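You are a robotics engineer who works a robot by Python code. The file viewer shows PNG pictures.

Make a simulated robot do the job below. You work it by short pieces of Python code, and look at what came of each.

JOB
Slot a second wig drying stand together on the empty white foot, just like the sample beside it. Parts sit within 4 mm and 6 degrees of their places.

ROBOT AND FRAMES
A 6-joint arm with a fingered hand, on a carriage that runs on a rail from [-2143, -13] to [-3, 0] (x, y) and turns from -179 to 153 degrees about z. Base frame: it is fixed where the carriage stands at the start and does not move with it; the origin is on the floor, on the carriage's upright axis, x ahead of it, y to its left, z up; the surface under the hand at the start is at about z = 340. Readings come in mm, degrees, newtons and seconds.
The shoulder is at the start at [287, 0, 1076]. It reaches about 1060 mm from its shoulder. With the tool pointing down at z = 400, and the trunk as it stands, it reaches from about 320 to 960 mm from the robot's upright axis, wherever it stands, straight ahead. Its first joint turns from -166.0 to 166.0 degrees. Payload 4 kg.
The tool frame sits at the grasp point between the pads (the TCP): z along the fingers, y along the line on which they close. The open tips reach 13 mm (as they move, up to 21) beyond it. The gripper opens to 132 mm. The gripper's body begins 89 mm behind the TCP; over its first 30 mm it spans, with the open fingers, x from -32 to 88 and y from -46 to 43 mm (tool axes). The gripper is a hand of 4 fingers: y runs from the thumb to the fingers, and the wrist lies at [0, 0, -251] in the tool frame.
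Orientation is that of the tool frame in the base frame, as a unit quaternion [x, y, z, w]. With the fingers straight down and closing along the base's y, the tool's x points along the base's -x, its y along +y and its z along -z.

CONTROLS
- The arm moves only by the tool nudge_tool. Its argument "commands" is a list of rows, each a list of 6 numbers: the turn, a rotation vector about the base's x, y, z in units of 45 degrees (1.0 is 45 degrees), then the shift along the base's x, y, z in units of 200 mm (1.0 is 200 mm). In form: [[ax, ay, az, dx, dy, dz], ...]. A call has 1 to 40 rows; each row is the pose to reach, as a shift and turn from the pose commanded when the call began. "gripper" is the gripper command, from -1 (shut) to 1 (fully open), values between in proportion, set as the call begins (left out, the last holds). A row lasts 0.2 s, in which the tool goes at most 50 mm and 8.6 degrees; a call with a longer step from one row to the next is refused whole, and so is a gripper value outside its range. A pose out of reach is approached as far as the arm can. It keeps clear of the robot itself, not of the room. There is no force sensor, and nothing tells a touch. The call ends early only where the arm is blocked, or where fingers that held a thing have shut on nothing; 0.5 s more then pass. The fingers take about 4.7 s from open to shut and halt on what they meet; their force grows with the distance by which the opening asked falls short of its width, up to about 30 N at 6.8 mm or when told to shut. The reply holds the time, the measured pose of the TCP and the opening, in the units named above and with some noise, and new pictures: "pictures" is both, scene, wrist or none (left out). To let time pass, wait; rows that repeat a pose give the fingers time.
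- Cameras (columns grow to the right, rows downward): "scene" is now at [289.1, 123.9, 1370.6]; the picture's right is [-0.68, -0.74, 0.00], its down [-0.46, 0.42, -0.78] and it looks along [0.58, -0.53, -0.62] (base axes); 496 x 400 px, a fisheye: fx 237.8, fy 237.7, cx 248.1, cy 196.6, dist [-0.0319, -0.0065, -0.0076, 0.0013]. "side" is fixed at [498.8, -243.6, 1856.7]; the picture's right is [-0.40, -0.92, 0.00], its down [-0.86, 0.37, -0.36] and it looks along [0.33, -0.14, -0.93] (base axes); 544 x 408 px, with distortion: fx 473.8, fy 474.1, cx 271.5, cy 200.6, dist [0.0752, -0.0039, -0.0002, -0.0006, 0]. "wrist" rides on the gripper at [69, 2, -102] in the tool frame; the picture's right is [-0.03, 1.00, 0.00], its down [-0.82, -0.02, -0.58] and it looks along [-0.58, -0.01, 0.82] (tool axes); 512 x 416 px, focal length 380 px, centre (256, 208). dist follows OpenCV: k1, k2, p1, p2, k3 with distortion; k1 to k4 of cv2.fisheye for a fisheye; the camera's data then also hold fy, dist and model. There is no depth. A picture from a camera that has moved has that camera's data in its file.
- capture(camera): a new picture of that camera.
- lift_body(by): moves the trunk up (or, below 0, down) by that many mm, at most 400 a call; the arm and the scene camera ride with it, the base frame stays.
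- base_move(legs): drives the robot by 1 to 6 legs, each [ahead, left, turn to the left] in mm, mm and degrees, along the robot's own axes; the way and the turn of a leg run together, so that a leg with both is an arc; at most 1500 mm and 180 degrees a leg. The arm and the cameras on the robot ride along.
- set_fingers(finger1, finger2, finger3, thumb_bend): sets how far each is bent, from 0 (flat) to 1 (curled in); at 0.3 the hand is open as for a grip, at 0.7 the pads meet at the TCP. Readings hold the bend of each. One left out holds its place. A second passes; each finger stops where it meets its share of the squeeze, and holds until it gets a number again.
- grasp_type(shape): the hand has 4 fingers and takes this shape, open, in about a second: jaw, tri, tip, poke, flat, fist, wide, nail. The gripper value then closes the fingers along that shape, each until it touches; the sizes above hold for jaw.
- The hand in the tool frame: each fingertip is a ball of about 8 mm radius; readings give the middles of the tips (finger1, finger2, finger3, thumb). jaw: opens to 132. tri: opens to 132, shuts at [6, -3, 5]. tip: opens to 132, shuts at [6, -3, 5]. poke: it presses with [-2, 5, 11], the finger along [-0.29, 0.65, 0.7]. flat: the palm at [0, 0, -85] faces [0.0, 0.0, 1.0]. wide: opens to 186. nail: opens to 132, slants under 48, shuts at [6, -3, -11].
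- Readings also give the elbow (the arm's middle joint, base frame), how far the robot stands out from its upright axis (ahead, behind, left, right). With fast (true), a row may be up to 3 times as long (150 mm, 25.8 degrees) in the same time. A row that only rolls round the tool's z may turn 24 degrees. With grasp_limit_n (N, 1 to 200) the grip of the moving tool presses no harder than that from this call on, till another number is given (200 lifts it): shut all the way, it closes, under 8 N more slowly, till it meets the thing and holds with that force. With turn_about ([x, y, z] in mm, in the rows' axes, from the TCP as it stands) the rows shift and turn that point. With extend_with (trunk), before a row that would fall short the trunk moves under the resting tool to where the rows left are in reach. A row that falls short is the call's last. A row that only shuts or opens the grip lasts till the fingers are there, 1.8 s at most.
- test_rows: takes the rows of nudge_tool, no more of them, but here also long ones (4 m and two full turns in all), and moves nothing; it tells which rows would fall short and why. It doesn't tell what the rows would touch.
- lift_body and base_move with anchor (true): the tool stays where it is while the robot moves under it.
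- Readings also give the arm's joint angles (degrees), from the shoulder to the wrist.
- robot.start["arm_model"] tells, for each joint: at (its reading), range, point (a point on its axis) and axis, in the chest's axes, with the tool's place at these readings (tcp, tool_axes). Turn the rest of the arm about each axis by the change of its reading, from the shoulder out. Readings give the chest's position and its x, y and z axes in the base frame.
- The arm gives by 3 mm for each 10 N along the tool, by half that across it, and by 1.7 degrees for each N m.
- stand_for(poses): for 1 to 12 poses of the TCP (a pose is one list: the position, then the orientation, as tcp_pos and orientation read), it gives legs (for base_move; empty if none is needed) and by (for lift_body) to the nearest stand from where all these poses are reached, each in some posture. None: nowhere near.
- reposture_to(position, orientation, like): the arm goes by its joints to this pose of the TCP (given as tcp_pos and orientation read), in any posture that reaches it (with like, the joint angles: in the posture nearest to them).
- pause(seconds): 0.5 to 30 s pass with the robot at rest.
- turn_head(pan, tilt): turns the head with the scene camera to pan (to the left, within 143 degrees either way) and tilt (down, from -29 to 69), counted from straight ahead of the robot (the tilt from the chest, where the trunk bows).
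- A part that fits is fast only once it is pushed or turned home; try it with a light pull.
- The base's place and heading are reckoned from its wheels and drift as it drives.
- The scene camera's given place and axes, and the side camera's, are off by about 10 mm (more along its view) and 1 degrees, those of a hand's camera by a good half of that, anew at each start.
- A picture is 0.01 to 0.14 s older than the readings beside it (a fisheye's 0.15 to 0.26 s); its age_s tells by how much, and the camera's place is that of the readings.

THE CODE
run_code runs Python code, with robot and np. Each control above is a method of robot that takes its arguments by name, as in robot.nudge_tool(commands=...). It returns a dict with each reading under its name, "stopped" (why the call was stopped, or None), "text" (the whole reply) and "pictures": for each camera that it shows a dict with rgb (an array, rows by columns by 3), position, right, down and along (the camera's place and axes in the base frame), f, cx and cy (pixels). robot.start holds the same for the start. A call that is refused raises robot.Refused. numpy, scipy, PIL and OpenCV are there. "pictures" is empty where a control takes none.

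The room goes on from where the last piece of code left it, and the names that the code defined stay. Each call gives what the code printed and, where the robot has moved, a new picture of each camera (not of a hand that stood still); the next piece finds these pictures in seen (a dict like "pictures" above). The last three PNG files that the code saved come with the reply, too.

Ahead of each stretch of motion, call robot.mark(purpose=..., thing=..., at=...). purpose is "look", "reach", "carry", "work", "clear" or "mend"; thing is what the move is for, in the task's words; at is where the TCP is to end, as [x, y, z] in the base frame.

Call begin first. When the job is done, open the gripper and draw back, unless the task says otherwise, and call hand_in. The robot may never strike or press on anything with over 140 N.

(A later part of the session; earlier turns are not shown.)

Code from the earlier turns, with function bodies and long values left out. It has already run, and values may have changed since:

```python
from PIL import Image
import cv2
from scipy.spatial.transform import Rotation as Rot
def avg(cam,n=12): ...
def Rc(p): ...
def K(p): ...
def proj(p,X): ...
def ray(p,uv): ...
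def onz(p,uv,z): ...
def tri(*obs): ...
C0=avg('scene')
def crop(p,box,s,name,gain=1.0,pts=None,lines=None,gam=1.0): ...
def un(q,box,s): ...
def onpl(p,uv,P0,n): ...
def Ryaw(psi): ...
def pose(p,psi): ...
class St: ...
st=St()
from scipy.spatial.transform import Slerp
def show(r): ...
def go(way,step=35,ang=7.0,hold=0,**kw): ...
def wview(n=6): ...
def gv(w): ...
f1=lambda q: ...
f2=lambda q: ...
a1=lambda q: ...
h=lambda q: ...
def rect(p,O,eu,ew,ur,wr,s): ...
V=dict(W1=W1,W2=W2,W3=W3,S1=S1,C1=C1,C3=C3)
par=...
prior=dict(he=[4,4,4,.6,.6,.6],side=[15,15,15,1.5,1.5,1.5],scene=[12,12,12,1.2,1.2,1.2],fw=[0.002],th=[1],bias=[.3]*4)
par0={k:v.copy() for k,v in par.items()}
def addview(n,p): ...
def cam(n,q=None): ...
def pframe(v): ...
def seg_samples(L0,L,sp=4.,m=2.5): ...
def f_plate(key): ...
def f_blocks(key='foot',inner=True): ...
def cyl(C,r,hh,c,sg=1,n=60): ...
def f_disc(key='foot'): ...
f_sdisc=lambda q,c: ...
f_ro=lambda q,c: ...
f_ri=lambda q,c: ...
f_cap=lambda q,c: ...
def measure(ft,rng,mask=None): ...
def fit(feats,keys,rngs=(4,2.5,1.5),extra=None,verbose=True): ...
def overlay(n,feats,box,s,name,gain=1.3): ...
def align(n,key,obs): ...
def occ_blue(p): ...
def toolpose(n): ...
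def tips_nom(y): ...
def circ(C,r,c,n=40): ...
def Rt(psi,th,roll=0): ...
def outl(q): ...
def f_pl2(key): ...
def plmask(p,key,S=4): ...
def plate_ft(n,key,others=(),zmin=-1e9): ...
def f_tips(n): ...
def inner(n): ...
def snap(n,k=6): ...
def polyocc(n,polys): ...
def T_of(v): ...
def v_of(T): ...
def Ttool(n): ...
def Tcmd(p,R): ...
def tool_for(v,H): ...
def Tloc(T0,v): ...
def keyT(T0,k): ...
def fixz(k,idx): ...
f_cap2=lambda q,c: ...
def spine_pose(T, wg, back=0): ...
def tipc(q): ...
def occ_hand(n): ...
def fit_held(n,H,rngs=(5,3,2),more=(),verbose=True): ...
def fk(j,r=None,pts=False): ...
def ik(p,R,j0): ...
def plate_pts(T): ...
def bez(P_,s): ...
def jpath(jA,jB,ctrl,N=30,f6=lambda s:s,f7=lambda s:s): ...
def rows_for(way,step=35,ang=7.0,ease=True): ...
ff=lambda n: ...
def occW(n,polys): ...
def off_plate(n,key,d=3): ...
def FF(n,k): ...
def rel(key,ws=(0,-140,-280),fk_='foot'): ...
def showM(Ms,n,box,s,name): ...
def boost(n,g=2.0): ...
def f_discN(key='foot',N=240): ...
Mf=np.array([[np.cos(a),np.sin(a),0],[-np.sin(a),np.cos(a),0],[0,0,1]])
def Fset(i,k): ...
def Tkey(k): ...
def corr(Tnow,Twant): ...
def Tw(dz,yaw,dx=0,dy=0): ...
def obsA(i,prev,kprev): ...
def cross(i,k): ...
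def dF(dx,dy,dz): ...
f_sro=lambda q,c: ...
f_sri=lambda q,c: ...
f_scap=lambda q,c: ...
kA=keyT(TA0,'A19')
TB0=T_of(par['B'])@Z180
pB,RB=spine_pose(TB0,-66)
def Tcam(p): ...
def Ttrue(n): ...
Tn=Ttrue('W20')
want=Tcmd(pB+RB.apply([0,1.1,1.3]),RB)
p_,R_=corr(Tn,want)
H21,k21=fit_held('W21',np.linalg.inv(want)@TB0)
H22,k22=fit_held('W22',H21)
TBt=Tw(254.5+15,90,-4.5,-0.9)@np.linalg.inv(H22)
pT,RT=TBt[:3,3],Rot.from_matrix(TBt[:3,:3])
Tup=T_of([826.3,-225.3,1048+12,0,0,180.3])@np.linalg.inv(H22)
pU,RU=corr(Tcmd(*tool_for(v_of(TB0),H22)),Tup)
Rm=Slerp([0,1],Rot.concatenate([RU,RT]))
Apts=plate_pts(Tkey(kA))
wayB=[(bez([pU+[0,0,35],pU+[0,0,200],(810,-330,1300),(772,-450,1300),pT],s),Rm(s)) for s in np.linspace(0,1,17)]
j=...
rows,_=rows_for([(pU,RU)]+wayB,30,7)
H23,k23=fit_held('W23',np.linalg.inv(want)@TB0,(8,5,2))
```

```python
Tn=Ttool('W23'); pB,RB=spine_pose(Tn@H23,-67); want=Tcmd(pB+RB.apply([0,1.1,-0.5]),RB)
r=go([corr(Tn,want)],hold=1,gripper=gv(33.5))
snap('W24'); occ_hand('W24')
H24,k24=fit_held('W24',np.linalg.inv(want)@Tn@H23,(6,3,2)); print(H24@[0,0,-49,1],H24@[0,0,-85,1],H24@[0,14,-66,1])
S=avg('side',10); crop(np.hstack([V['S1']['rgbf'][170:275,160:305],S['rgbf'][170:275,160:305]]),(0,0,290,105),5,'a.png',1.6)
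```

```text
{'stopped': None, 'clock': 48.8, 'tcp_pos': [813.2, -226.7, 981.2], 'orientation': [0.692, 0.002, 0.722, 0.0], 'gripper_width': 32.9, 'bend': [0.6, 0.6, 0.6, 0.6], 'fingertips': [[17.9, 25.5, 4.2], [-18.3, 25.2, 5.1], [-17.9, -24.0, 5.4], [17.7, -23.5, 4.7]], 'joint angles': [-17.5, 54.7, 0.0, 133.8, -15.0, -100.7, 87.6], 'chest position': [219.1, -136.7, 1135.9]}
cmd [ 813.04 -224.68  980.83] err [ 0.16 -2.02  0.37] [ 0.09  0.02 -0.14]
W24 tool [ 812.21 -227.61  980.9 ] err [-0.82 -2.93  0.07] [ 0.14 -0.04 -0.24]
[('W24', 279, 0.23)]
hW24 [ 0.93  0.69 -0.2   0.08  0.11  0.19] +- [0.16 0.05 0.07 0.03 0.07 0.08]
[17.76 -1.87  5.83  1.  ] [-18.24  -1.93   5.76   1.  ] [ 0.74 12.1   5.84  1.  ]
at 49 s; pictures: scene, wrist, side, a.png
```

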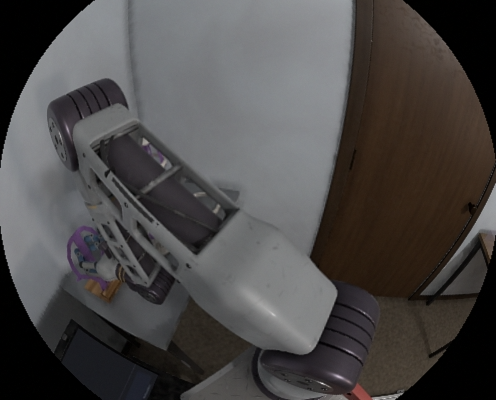

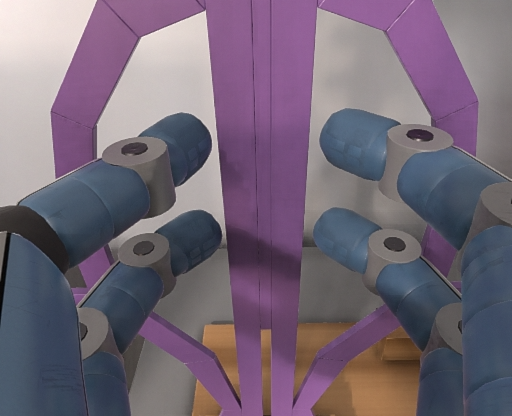

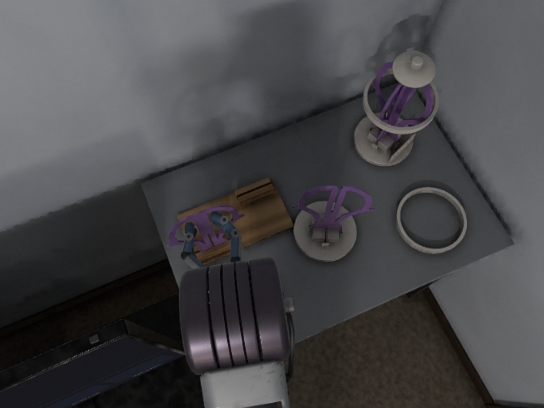

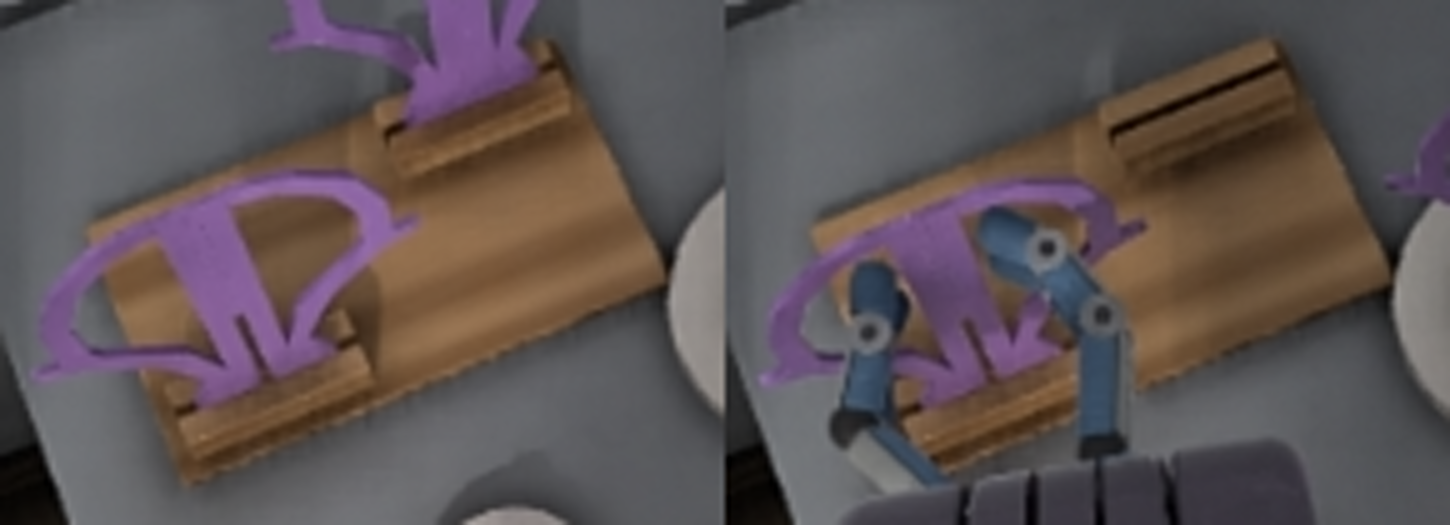

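```python
r=go([(st.p+[0.8,0.5,0],st.R)],gripper=-1,hold=4,grasp_limit_n=20)
snap('W25'); occ_hand('W25')
H25,k25=fit_held('W25',H24,(8,4,2)); print(H25@[0,0,-49,1],H25@[0,0,-85,1],H25@[0,14,-66,1])
```

```text
{'stopped': None, 'clock': 50.6, 'tcp_pos': [814.2, -225.1, 980.3], 'orientation': [0.692, 0.001, 0.722, 0.001], 'gripper_width': 24.0, 'bend': [0.63, 0.64, 0.64, 0.63], 'fingertips': [[17.9, 19.3, 4.0], [-18.1, 19.2, 4.0], [-18.1, -19.5, 5.3], [18.7, -18.0, 5.2]], 'joint angles': [-17.6, 54.7, 0.0, 133.7, -14.9, -100.5, 87.7], 'chest position': [219.1, -136.7, 1135.9]}
cmd [ 813.84 -224.18  980.83] err [ 0.36 -0.92 -0.53] [ 0.1   0.02 -0.31]
W25 tool [ 811.42 -226.8   981.04] err [-2.42 -2.62  0.21] [ 0.1   0.05 -0.1 ]
[('W25', 248, 0.14)]
hW25 [-1.54 -1.33 -0.07  0.13 -0.12 -0.15] +- [0.15 0.05 0.06 0.03 0.06 0.08]
[17.75 -0.66  4.39  1.  ] [-18.25  -0.8    4.39   1.  ] [ 0.7  13.28  4.4   1.  ]
at 51 s; pictures: scene, wrist, side
```

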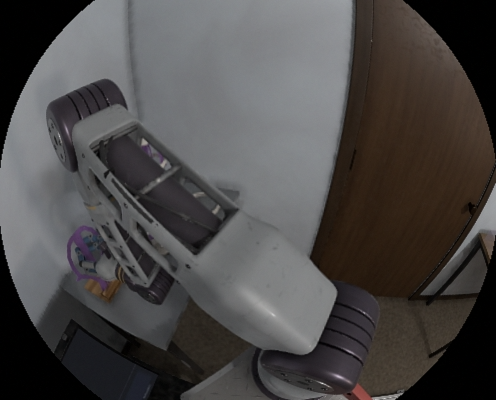

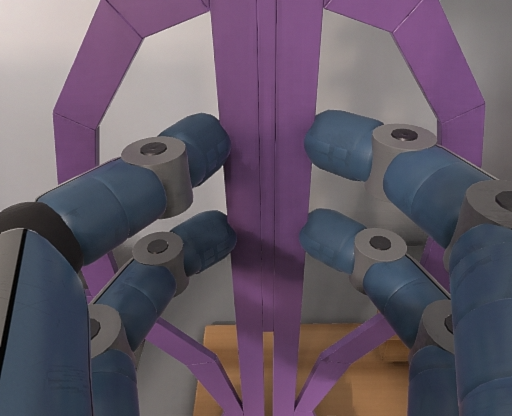

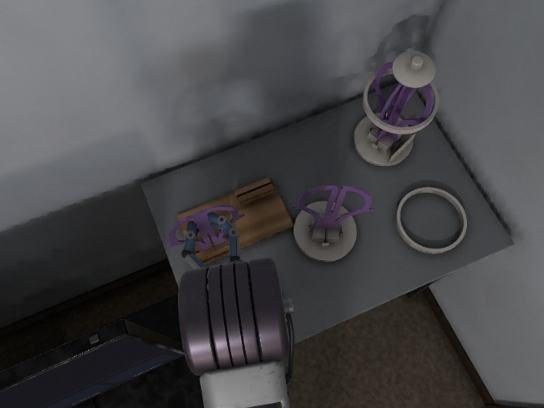

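```python
Tp=Ttool('W25')@H25; piv=(Tp@[0,0,-267,1])[:3]; v=v_of(Tp); print(piv,v)
robot.mark(purpose="carry",thing="purple plate with the slot at the bottom",at=[765,-480,986])
up=lambda dz:corr(Tp,T_of([piv[0],piv[1],piv[2]+267+dz,0,0,v[5]]))
r=go([up(7),up(42)],step=8)
snap('W26'); occ_hand('W26')
H26,k26=fit_held('W26',H25,(4,2)); print(H26@[0,0,-49,1],H26@[0,0,-85,1],H26@[0,14,-66,1])
```

```text
[ 824.26 -225.81  781.15] [ 812.98 -226.15 1047.91   -0.06    2.42 -179.76]
{'stopped': None, 'clock': 52.3, 'tcp_pos': [823.2, -225.8, 1023.1], 'orientation': [0.707, 0.004, 0.707, -0.001], 'gripper_width': 24.0, 'bend': [0.63, 0.64, 0.64, 0.63], 'fingertips': [[17.9, 19.3, 4.0], [-18.1, 19.2, 4.0], [-18.1, -19.5, 5.3], [18.7, -18.0, 5.2]], 'joint angles': [-18.0, 46.3, 0.0, 135.5, -14.4, -91.8, 89.2], 'chest position': [219.0, -136.7, 1135.9]}
cmd [ 822.28 -223.93 1023.09] err [ 0.92 -1.87  0.01] [0.08 0.04 0.09]
W26 tool [ 820.32 -226.99 1022.82] err [-1.96 -3.06 -0.27] [ 0.11  0.02 -0.16]
[('W26', 251, 0.22)]
hW26 [ 0.29 -0.01 -0.05 -0.01  0.26 -0.09] +- [0.16 0.05 0.06 0.03 0.06 0.08]
[17.7  -0.64  4.45  1.  ] [-18.3   -0.78   4.3    1.  ] [ 0.65 13.29  4.37  1.  ]
at 52 s; pictures: scene, wrist, side
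```

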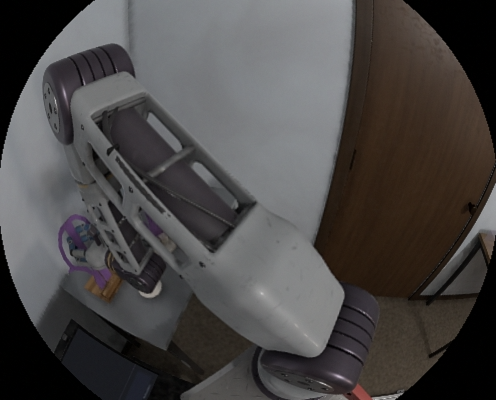

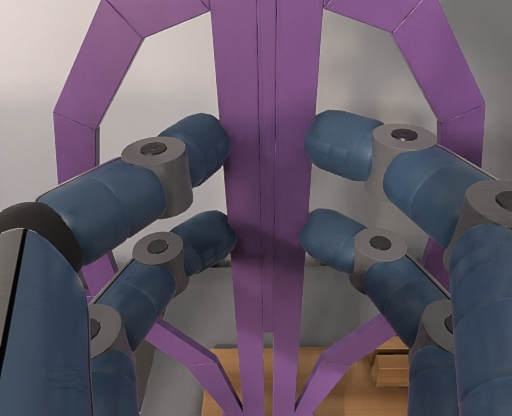

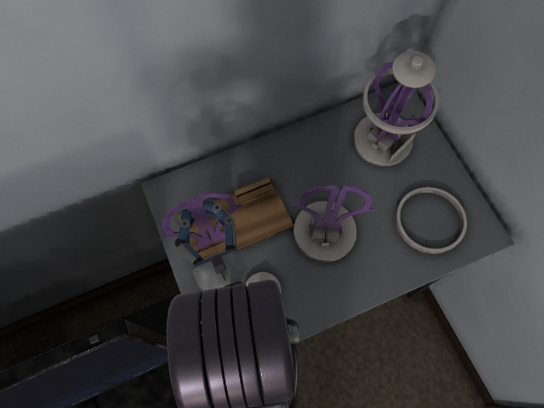

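```python
TBt=Tw(254.5+16,90,-5,-0.9)@np.linalg.inv(H26); pT,RT=TBt[:3,3]+[1,2,0],Rot.from_matrix(TBt[:3,:3])
Rm=Slerp([0,1],Rot.concatenate([st.R,RT]))
wayB=[(bez([st.p,st.p+[0,0,170],(812,-320,1305),(776,-440,1305),pT],s),Rm(s)) for s in np.linspace(0,1,21)[1:]]
print([np.linalg.norm(plate_pts(Tcmd(p,R)@H26)[:,None]-Apts,axis=2).min().round() for p,R in wayB])
r=go(wayB,step=28,ang=6.5,hold=1)
snap('W27'); occ_hand('W27'); addview('S27',avg('side',16)); addview('C27',avg('scene')); boost('S27'); boost('C27',1.5); par['vC27']=par['vC9'].copy()
H27,k27=fit_held('W27',H26,(4,2)); print(H27@[0,0,-49,1],H27@[0,0,-85,1],H27@[0,14,-66,1])
ff=lambda n:[plate_ft(n,k27),plate_ft(n,kA)]
overlay('S27',ff('S27'),(270,90,430,275),6,'a.png');overlay('C27',ff('C27'),(70,85,200,270),6,'b.png')
```

```text
[np.float64(117.0), np.float64(119.0), np.float64(123.0), np.float64(129.0), np.float64(124.0), np.float64(120.0), np.float64(112.0), np.float64(103.0), np.float64(93.0), np.float64(85.0), np.float64(76.0), np.float64(69.0), np.float64(61.0), np.float64(52.0), np.float64(44.0), np.float64(37.0), np.float64(31.0), np.float64(26.0), np.float64(23.0), np.float64(21.0)]
{'stopped': None, 'clock': 56.7, 'tcp_pos': [760.7, -477.8, 1282.2], 'orientation': [0.377, -0.599, 0.375, 0.599], 'gripper_width': 24.0, 'bend': [0.63, 0.64, 0.64, 0.63], 'fingertips': [[17.9, 19.3, 4.0], [-18.1, 19.2, 4.0], [-17.9, -18.0, 4.8], [18.7, -18.0, 5.2]], 'joint angles': [-22.2, 41.4, 0.0, 77.2, 97.8, -103.8, 29.4], 'chest position': [219.1, -136.7, 1135.9]}
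cmd [ 760.61 -476.68 1282.13] err [ 0.09 -1.12  0.07] [ 0.26 -0.21 -0.03]
W27 tool [ 758.08 -478.7  1281.69] err [-2.53 -2.02 -0.44] [ 0.23 -0.24 -0.05]
[('W27', 250, 0.24)]
hW27 [ 0.08  0.32 -0.04 -0.11  0.07 -0.01] +- [0.08 0.14 0.05 0.06 0.03 0.09]
[17.67 -0.56  4.24  1.  ] [-18.33  -0.68   4.17   1.  ] [ 0.62 13.38  4.19  1.  ]
at 57 s; pictures: scene, wrist, side, a.png, b.png
```

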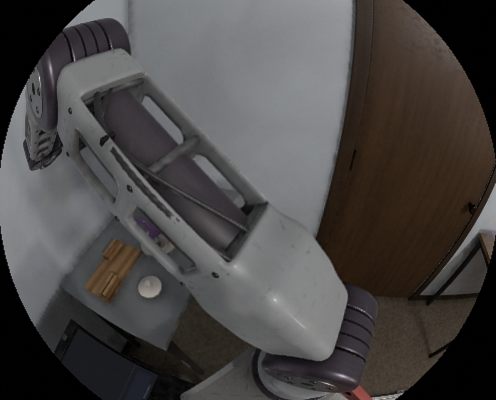

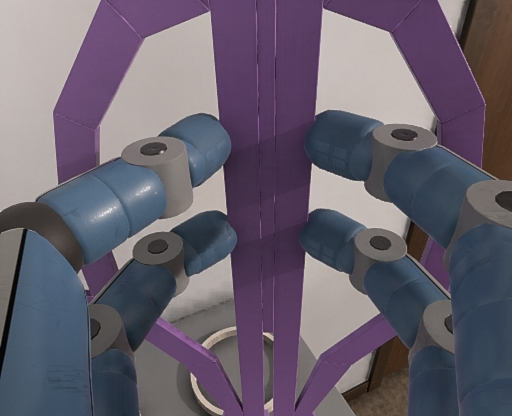

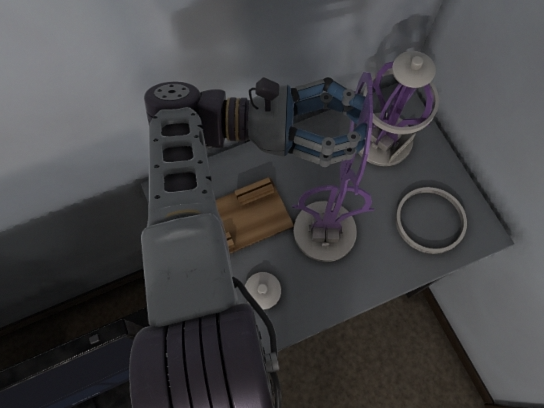

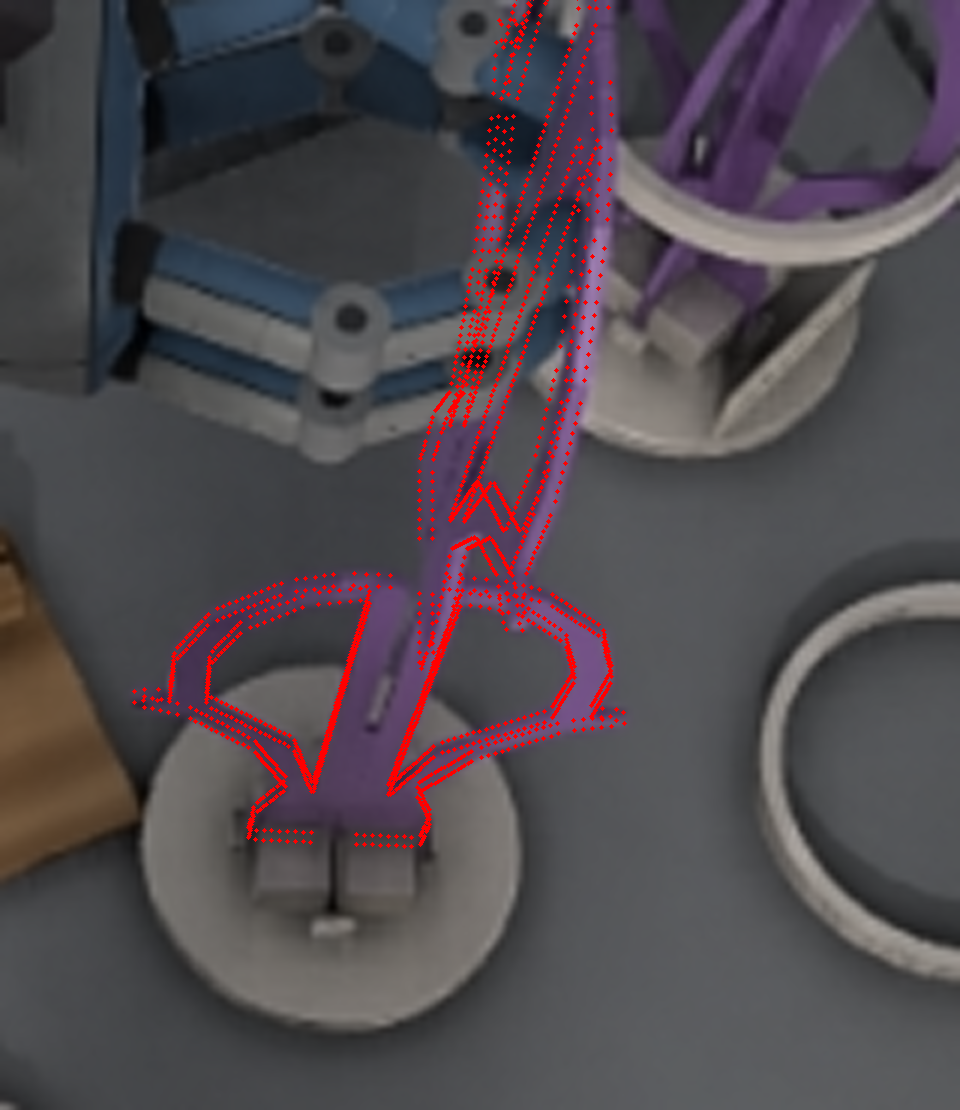

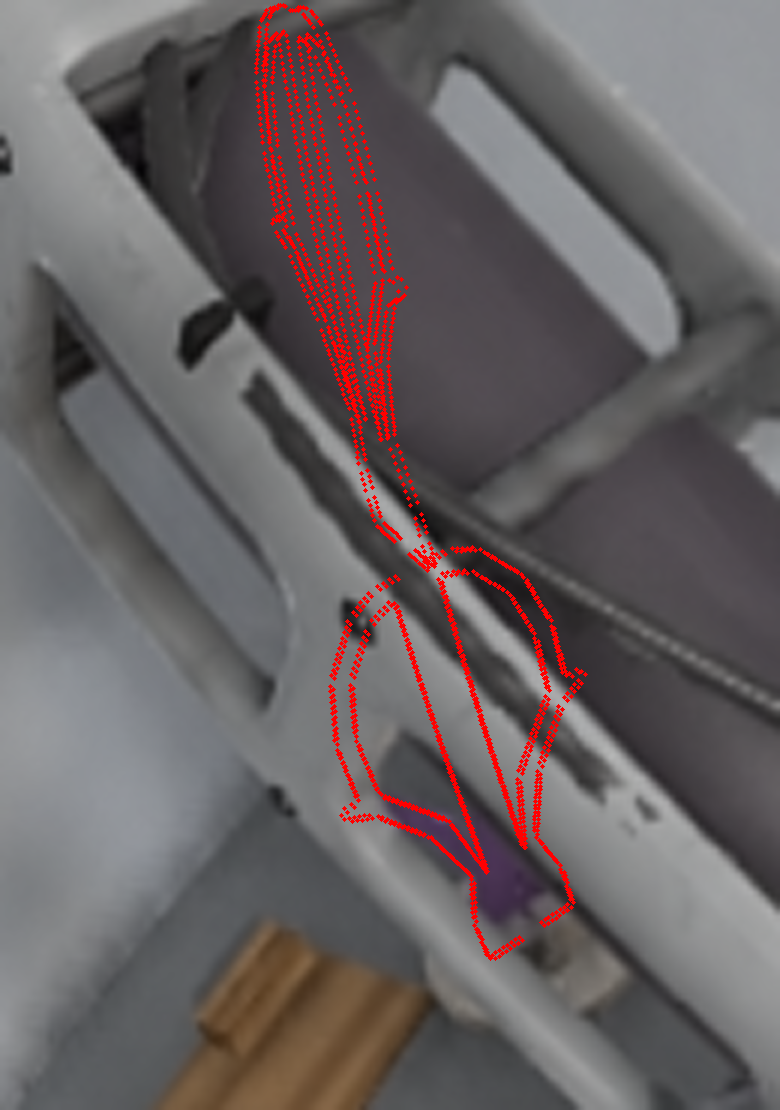

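```python
HB=[[(0,195),(45,190),(118,150),(125,135),(160,125),(195,108),(236,125),(236,180),(195,205),(240,212),(240,265),(190,290),(145,330),(145,416),(0,416)],[(298,125),(325,105),(380,113),(440,125),(512,175),(512,416),(400,416),(400,330),(355,290),(294,260),(294,210),(360,203),(298,170)]]
HSB=[un(x,(270,90),6) for x in [[(-600,-150),(480,-150),(500,20),(570,50),(570,100),(545,190),(580,200),(560,380),(480,425),(340,480),(-600,480)]]]
SAMP=[(366,40),(450,40),(450,170),(372,170),(373,120),(372,95)]
f_roN=lambda q,c:cyl(q['ring'],q['rdim'][0],q['rdim'][2],c,n=120)
f_riN=lambda q,c:cyl(q['ring'],q['rdim'][1],q['rdim'][2],c,-1,n=120)
def FB(i,k,ka):
    W,S='W%d'%i,'S%d'%i
    occW(W,HB); a=toolpose('W27')[0];b=toolpose(W)[0]; c=cam('S27'); sc=np.linalg.norm(a-c['position'])/np.linalg.norm(b-c['position'])
    occW(S,[(x-proj(c,a))*sc+proj(c,b) for x in HSB]+[SAMP])
    both=lambda X,uv:off_plate(W,k)(X,uv)&off_plate(W,ka)(X,uv)
    return [plate_ft(W,k,[ka],800),(W,f_roN,'L',both),(W,f_riN,'L',both),(W,f_discN(),'L',both),plate_ft(S,k,[ka],801),plate_ft(S,ka,[k],802)]
prior['vW27']=[2,2,2,.12,.12,.12]
Fs=FB(27,k27,kA); Ms=fit(Fs,['hW27','vW27'],(3,2,1.5)); rel(k27)
showM(Ms,'S27',(290,60,400,250),6,'a.png'); showM(Ms,'W27',(0,0,512,416),2,'b.png'); crop(V['S27'],(315,160,375,220),16,'c.png',2)
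```

```text
[('W27', 245, 0.23), ('W27', 22, 0.08), ('W27', 22, 0.04), ('W27', 0, None), ('S27', 147, 0.16), ('S27', 350, 0.16)]
hW27 [-0.35 -0.4   2.2  -0.04  0.02  0.23] +- [0.53 0.43 0.92 0.05 0.07 0.09]
vW27 [ 0.28 -2.26 -0.72 -0.04 -0.14 -0.07] +- [0.65 0.77 0.68 0.04 0.06 0.09]
 w 0 [ -6.65  -2.46 552.23]
 w -140 [ -6.36  -1.82 412.24]
 w -280 [ -6.08  -1.18 272.24]
 yaw 0.17399414442607508
at 57 s; pictures: a.png, b.png, c.png
```

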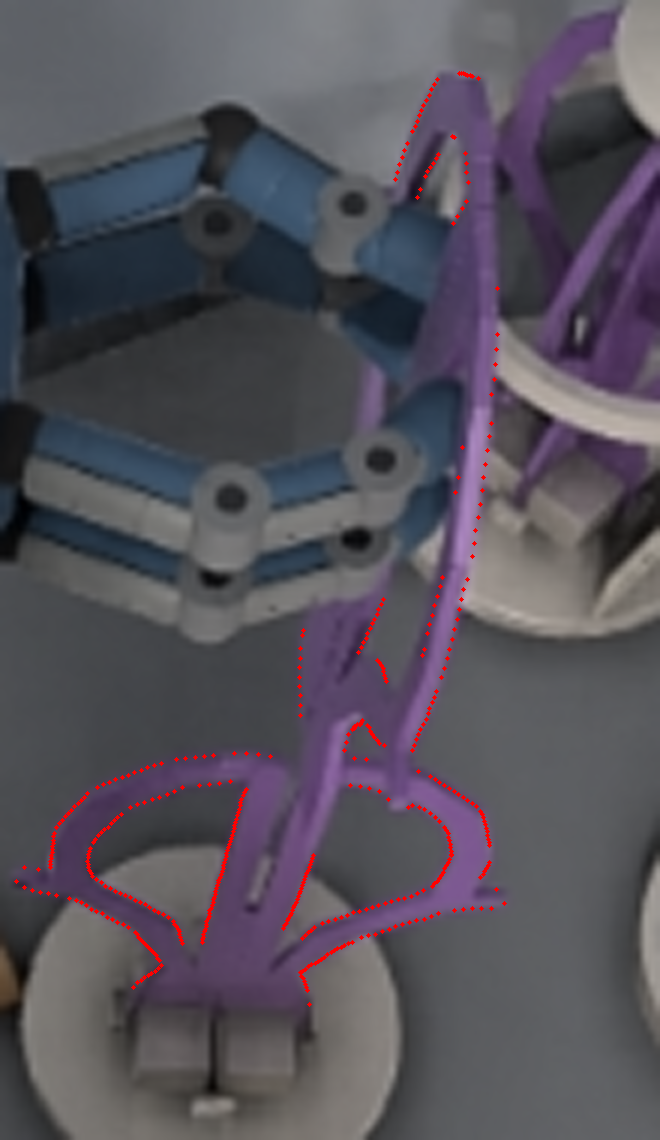

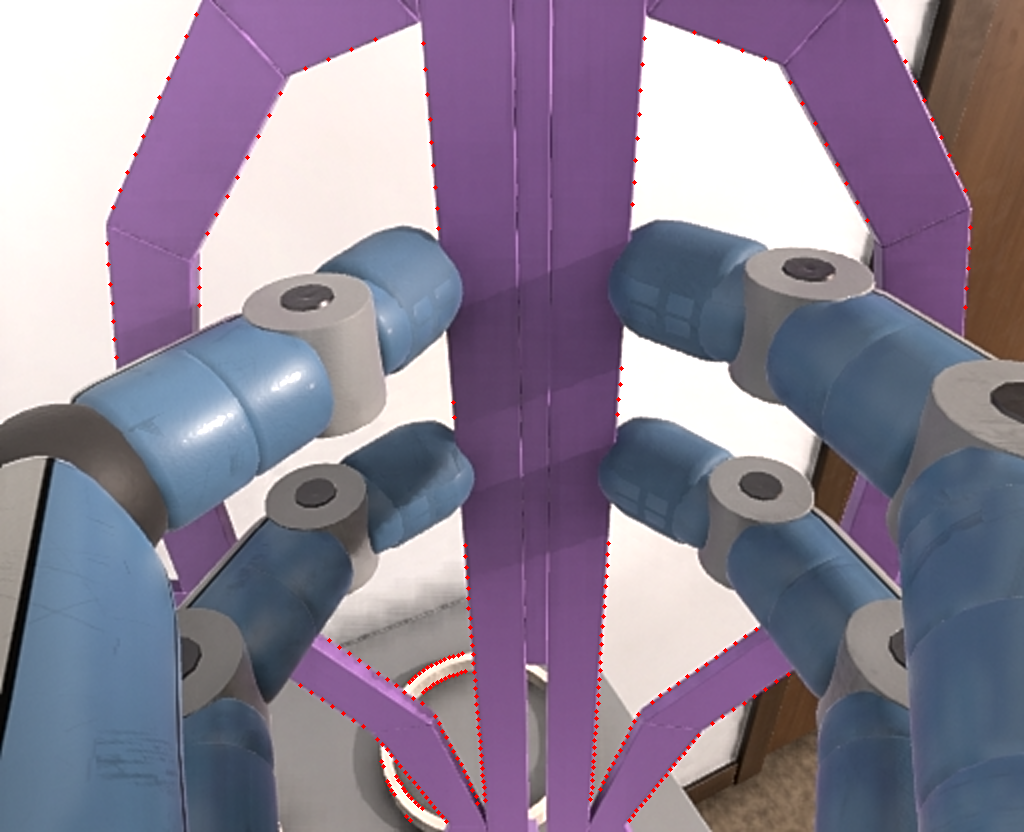

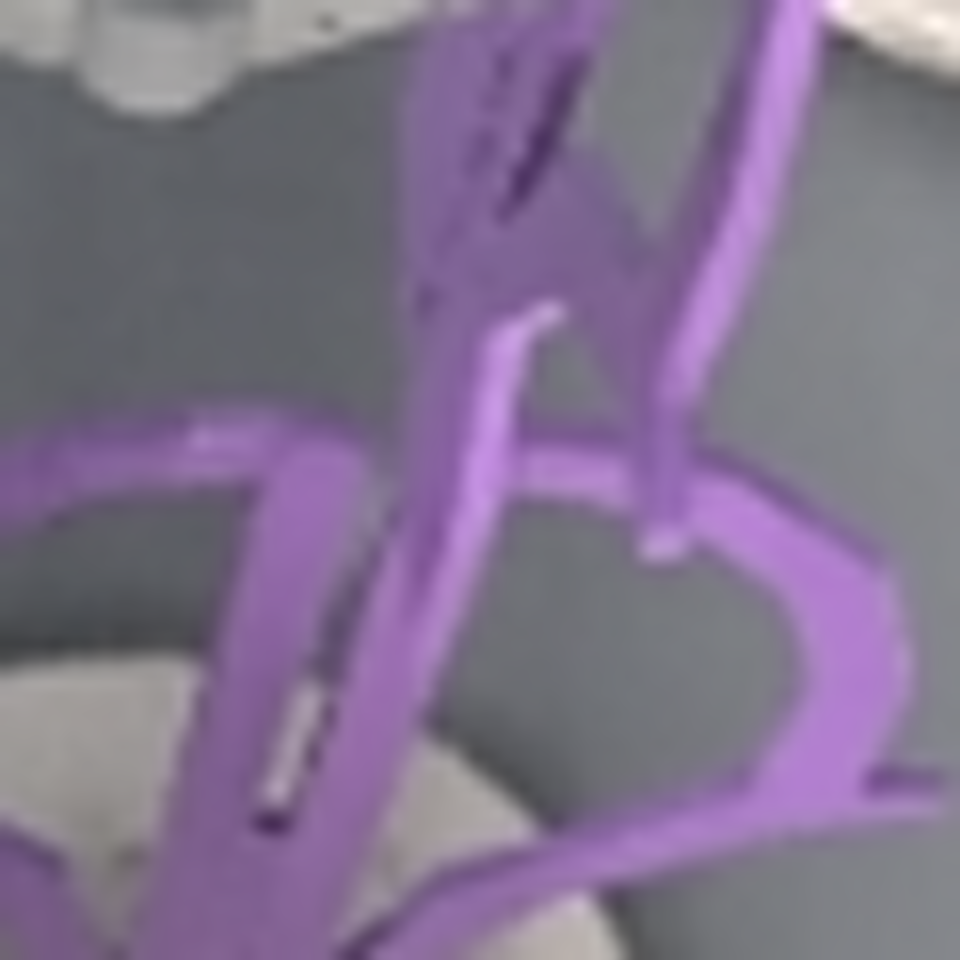

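```python
T27=Tkey(k27)
r=go([corr(T27,Tw(260,90,-5.0,-0.9)),corr(T27,Tw(235,90,-4.7,-0.9)),corr(T27,Tw(127,90,-2.6,-0.9))],step=8,hold=1)
def obsB(i,prev,kprev,kaprev):
    W,S='W%d'%i,'S%d'%i; Wp='W%d'%prev
    snap(W); addview(S,avg('side',16)); boost(S)
    T0=Ttool(W)@np.linalg.inv(Ttool(Wp))@Tkey(kprev)
    par['v'+W]=par['v'+Wp].copy(); par0['v'+W]=par['v'+W].copy(); prior['v'+W]=[1.3,1.3,1.3,.1,.1,.1]
    k=keyT(T0,'h'+W); ka=keyT(Tkey(kaprev),'a'+W); print('predicted');rel(k,(-280,))
    def ex(q):
        O,u,n,w=ka(q); b=Mf@(O-280*w-par['foot'][:3]); return np.r_[b[0]/.5,b[1]/1,(b[2]+25.5)/.5,u[2]/.004]
    Ms=fit(FB(i,k,ka),['h'+W,'v'+W,'a'+W],(3,2,1.5),extra=ex); print('B');rel(k); print('A');rel(ka)
    p=cam(W);T=Tkey(k); print('in cam',Rc(p)@(T[:3,3]-66*T[:3,2]-p['position']),np.degrees(Rc(p)@T[:3,2]))
    return k,ka
k28,a28=obsB(28,27,k27,kA)
crop(V['S28'],(280,120,390,270),7,'a.png',1.8)
```

```text
{'stopped': None, 'clock': 61.1, 'tcp_pos': [764.6, -478.1, 1135.7], 'orientation': [0.374, -0.596, 0.374, 0.604], 'gripper_width': 24.0, 'bend': [0.63, 0.64, 0.64, 0.63], 'fingertips': [[17.9, 19.3, 4.0], [-18.1, 19.2, 4.0], [-17.9, -18.0, 4.8], [18.7, -18.0, 5.2]], 'joint angles': [-22.2, 52.7, 0.0, 80.0, 100.7, -102.1, 43.5], 'chest position': [219.1, -136.7, 1135.9]}
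cmd [ 764.69 -477.28 1136.85] err [-0.09 -0.82 -1.15] [-0.03  0.03 -0.22]
W28 tool [ 763.18 -477.13 1136.24] err [-1.51  0.15 -0.62] [-0.05  0.07 -0.05]
predicted
 w -280 [ -3.18   0.08 126.84]
 yaw 0.008741180854087816
[('W28', 233, 0.23), ('W28', 15, 0.08), ('W28', 36, 0.08), ('W28', 0, None), ('S28', 87, 0.11), ('S28', 217, 0.17)]
hW28 [-0.42 -2.14  0.66  0.   -0.05 -0.11] +- [0.48 0.36 0.82 0.06 0.08 0.09]
vW28 [-0.3  -4.09  0.62 -0.08 -0.13 -0.09] +- [0.6  0.7  0.62 0.05 0.06 0.09]
aW28 [-0.94  0.3  -0.15 -0.09 -0.13  0.17] +- [0.43 0.36 0.48 0.13 0.14 0.22]
B
 w 0 [ -1.88  -0.15 407.5 ]
 w -140 [ -2.15  -1.03 267.5 ]
 w -280 [ -2.43  -1.91 127.5 ]
 yaw -0.09797419574482547
A
 w 0 [ -6.04  -1.07 254.36]
 w -140 [ -2.94  -1.07 114.39]
 w -280 [  0.15  -1.06 -25.57]
 yaw 0.01732337985936283
in cam [  3.76  -6.24 127.25] [ -1.15 -46.66 -33.23]
at 61 s; pictures: scene, wrist, side, a.png
```

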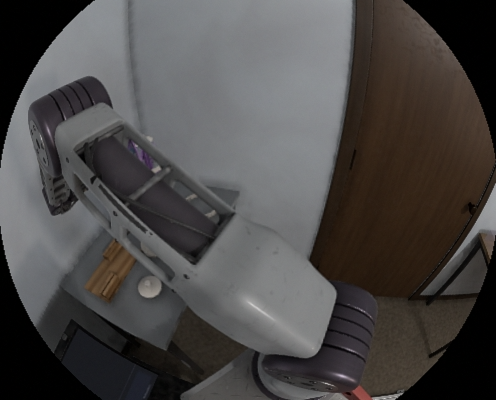

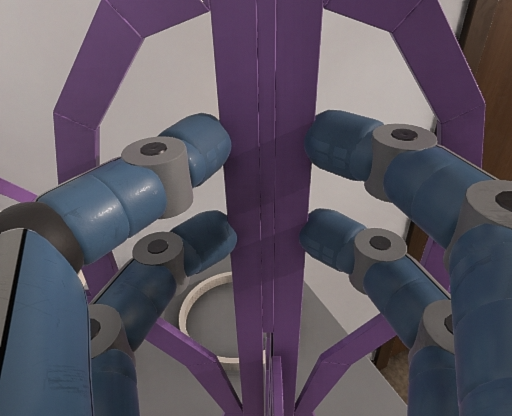

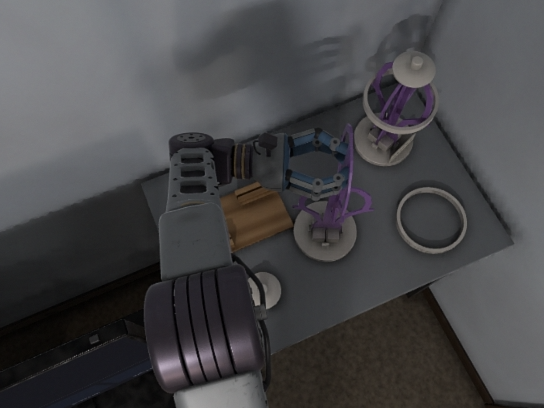

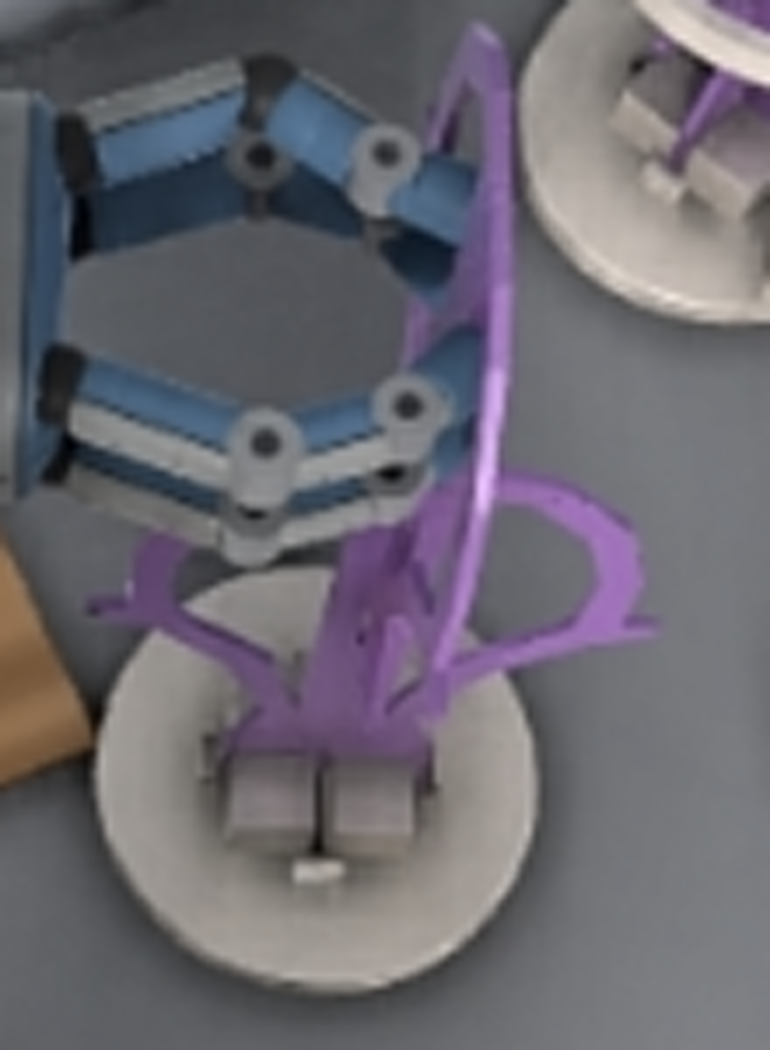

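```python
T28=Tkey(k28)
r=go([corr(T28,Tw(118,90,-2.8,-1.0)),corr(T28,Tw(102,90,-2.6,-1.0)),corr(T28,Tw(85,90,-1.2,-0.8))],step=4,hold=0)
e=np.array(r['tcp_pos'])-st.p
if abs(e[2])<2.5 and abs(r['gripper_width']-24)<1:
    r=go([corr(T28,Tw(60,90,0,-0.6)),corr(T28,Tw(5,90,0,-0.2))],step=7,hold=1)
k29,a29=obsB(29,28,k28,keyT(Tw(-25.5,180,0,-0.8),'tmpA'))
crop(V['S29'],(280,120,390,270),7,'a.png',1.8)
```

```text
{'stopped': None, 'clock': 63.9, 'tcp_pos': [765.4, -479.1, 1095.2], 'orientation': [0.374, -0.599, 0.375, 0.6], 'gripper_width': 24.0, 'bend': [0.63, 0.64, 0.64, 0.63], 'fingertips': [[17.9, 19.3, 4.0], [-18.1, 19.2, 4.0], [-17.9, -18.0, 4.8], [18.7, -18.0, 5.2]], 'joint angles': [-22.2, 56.5, 0.0, 79.6, 101.5, -101.1, 47.1], 'chest position': [219.1, -136.7, 1135.9]}
cmd [ 765.32 -477.82 1094.4 ] err [ 0.08 -1.28  0.8 ] [-0.08 -0.24 -0.21]
{'stopped': None, 'clock': 68.1, 'tcp_pos': [768.1, -479.0, 976.3], 'orientation': [0.376, -0.598, 0.375, 0.601], 'gripper_width': 24.0, 'bend': [0.63, 0.63, 0.64, 0.63], 'fingertips': [[17.9, 19.3, 4.0], [-18.1, 19.2, 4.0], [-17.9, -18.0, 4.8], [19.1, -18.4, 4.3]], 'joint angles': [-22.2, 68.8, 0.0, 74.2, 102.9, -99.6, 53.9], 'chest position': [218.7, -136.5, 1136.0]}
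cmd [ 767.48 -478.13  971.95] err [ 0.62 -0.87  4.35] [-0.3   0.25 -0.17]
W29 tool [ 764.97 -478.64  977.13] err [-2.51 -0.51  5.18] [-0.25  0.16 -0.2 ]
predicted
 w -280 [  0.7   -0.63 -31.66]
 yaw -0.05343365680846546
[('W29', 108, 0.19), ('W29', 0, None), ('W29', 8, 0.16), ('W29', 36, 0.17), ('S29', 77, 0.09), ('S29', 151, 0.09)]
hW29 [0.45 0.28 5.81 0.12 0.22 0.13] +- [0.4  0.3  0.56 0.1  0.1  0.12]
vW29 [-0.43 -2.33  0.17 -0.1  -0.1  -0.11] +- [0.45 0.5  0.48 0.07 0.08 0.09]
aW29 [ 0.69  0.36  0.01  0.13  0.04 -0.4 ] +- [0.45 0.36 0.49 0.14 0.12 0.49]
B
 w 0 [  0.4   -0.9  254.15]
 w -140 [  0.08  -0.5  114.16]
 w -280 [ -0.23  -0.11 -25.84]
 yaw 0.07888015023578987
A
 w 0 [  0.46  -0.18 254.51]
 w -140 [  0.24   0.06 114.51]
 w -280 [  0.02   0.29 -25.49]
 yaw -0.40473620017719725
in cam [  3.72 -12.51 123.91] [ -1.37 -46.65 -33.23]
at 68 s; pictures: scene, wrist, side, a.png
```

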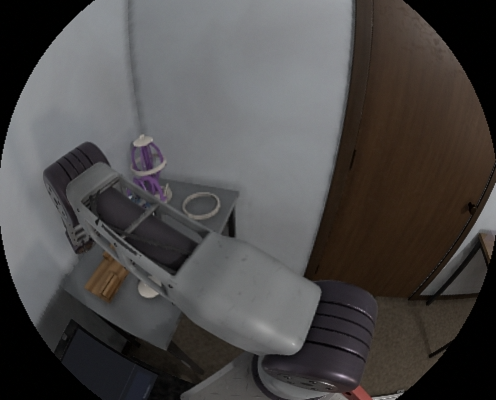

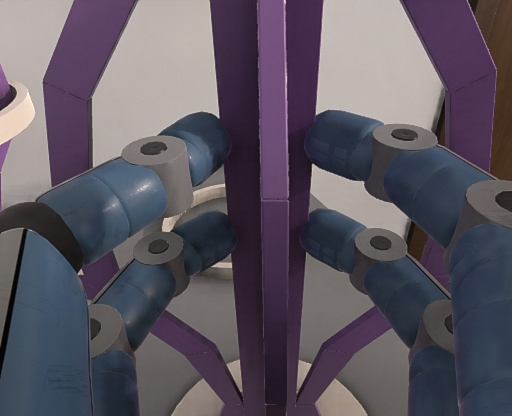

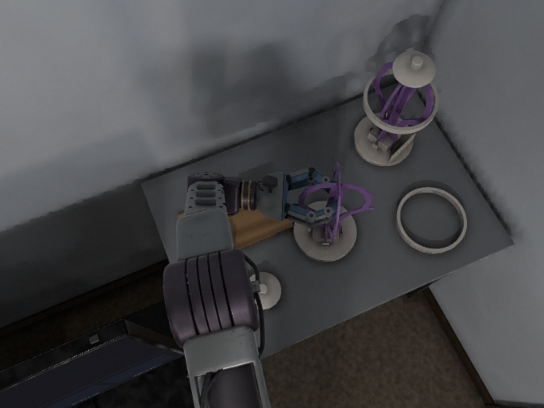

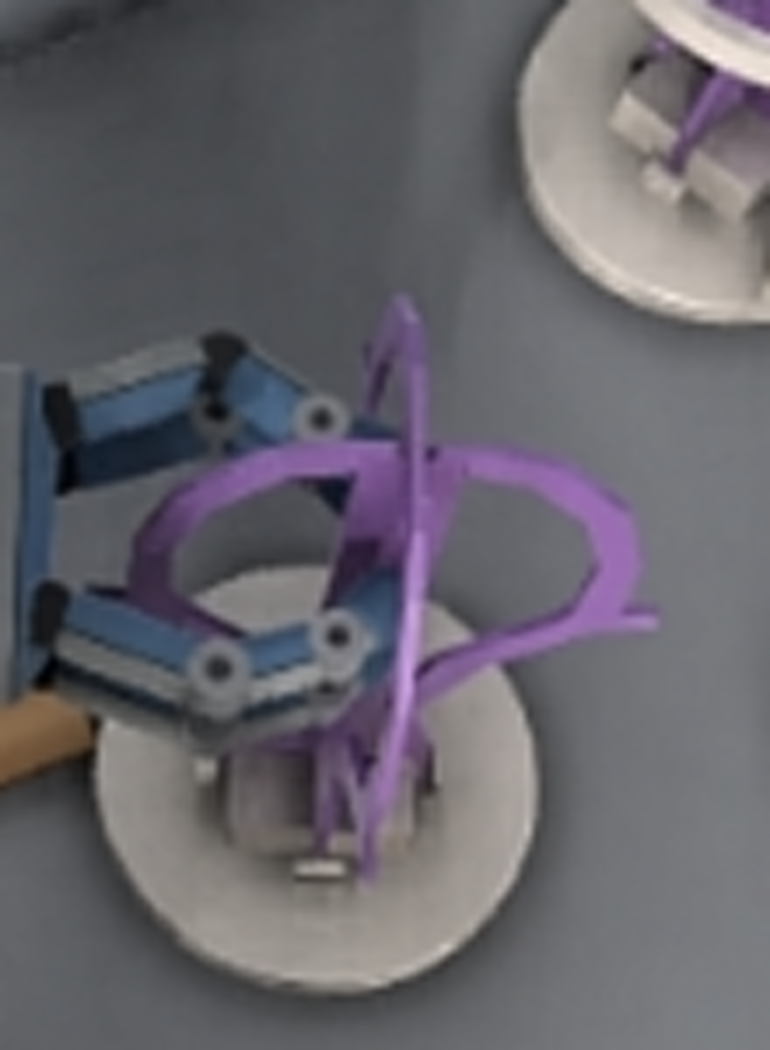

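```python
def tile(items,name,H=520,gain=1.2):
    ims=[]
    for p,b in items:
        a=np.asarray(p.get('rgbf',p['rgb']),np.float32)[b[1]:b[3],b[0]:b[2]]; s=H/a.shape[0]; ims.append(np.clip(cv2.resize(a,(int(round(a.shape[1]*s)),H),interpolation=cv2.INTER_CUBIC)*gain,0,255).astype(np.uint8))
    Image.fromarray(np.hstack(ims)).save(name)
tile([(V['W1'],(310,68,380,138)),(V['W7'],(0,0,100,100)),(V['W10'],(372,0,512,140))],'a.png',490,1.15)
tile([(C0,(240,212,276,244)),(C0,(274,95,310,127)),(V['C14'],(128,128,160,156))],'b.png',448,1.4)
print(tri((cam('W1'),un((246,251),(300,60),5)),(cam('S1'),un((221,785),(235,190),8))))
print(onz(cam('S1'),un((618,166),(340,40),8),1085),onz(cam('S1'),un((618,166),(340,40),8),1090))
```

```text
(array([ 688.7 , -291.76,  802.58]), [np.float64(0.1338218746804977), np.float64(0.13382187468046922)])
[ 926.21 -724.73 1085.  ] [ 923.44 -721.64 1090.  ]
at 68 s; pictures: a.png, b.png
```

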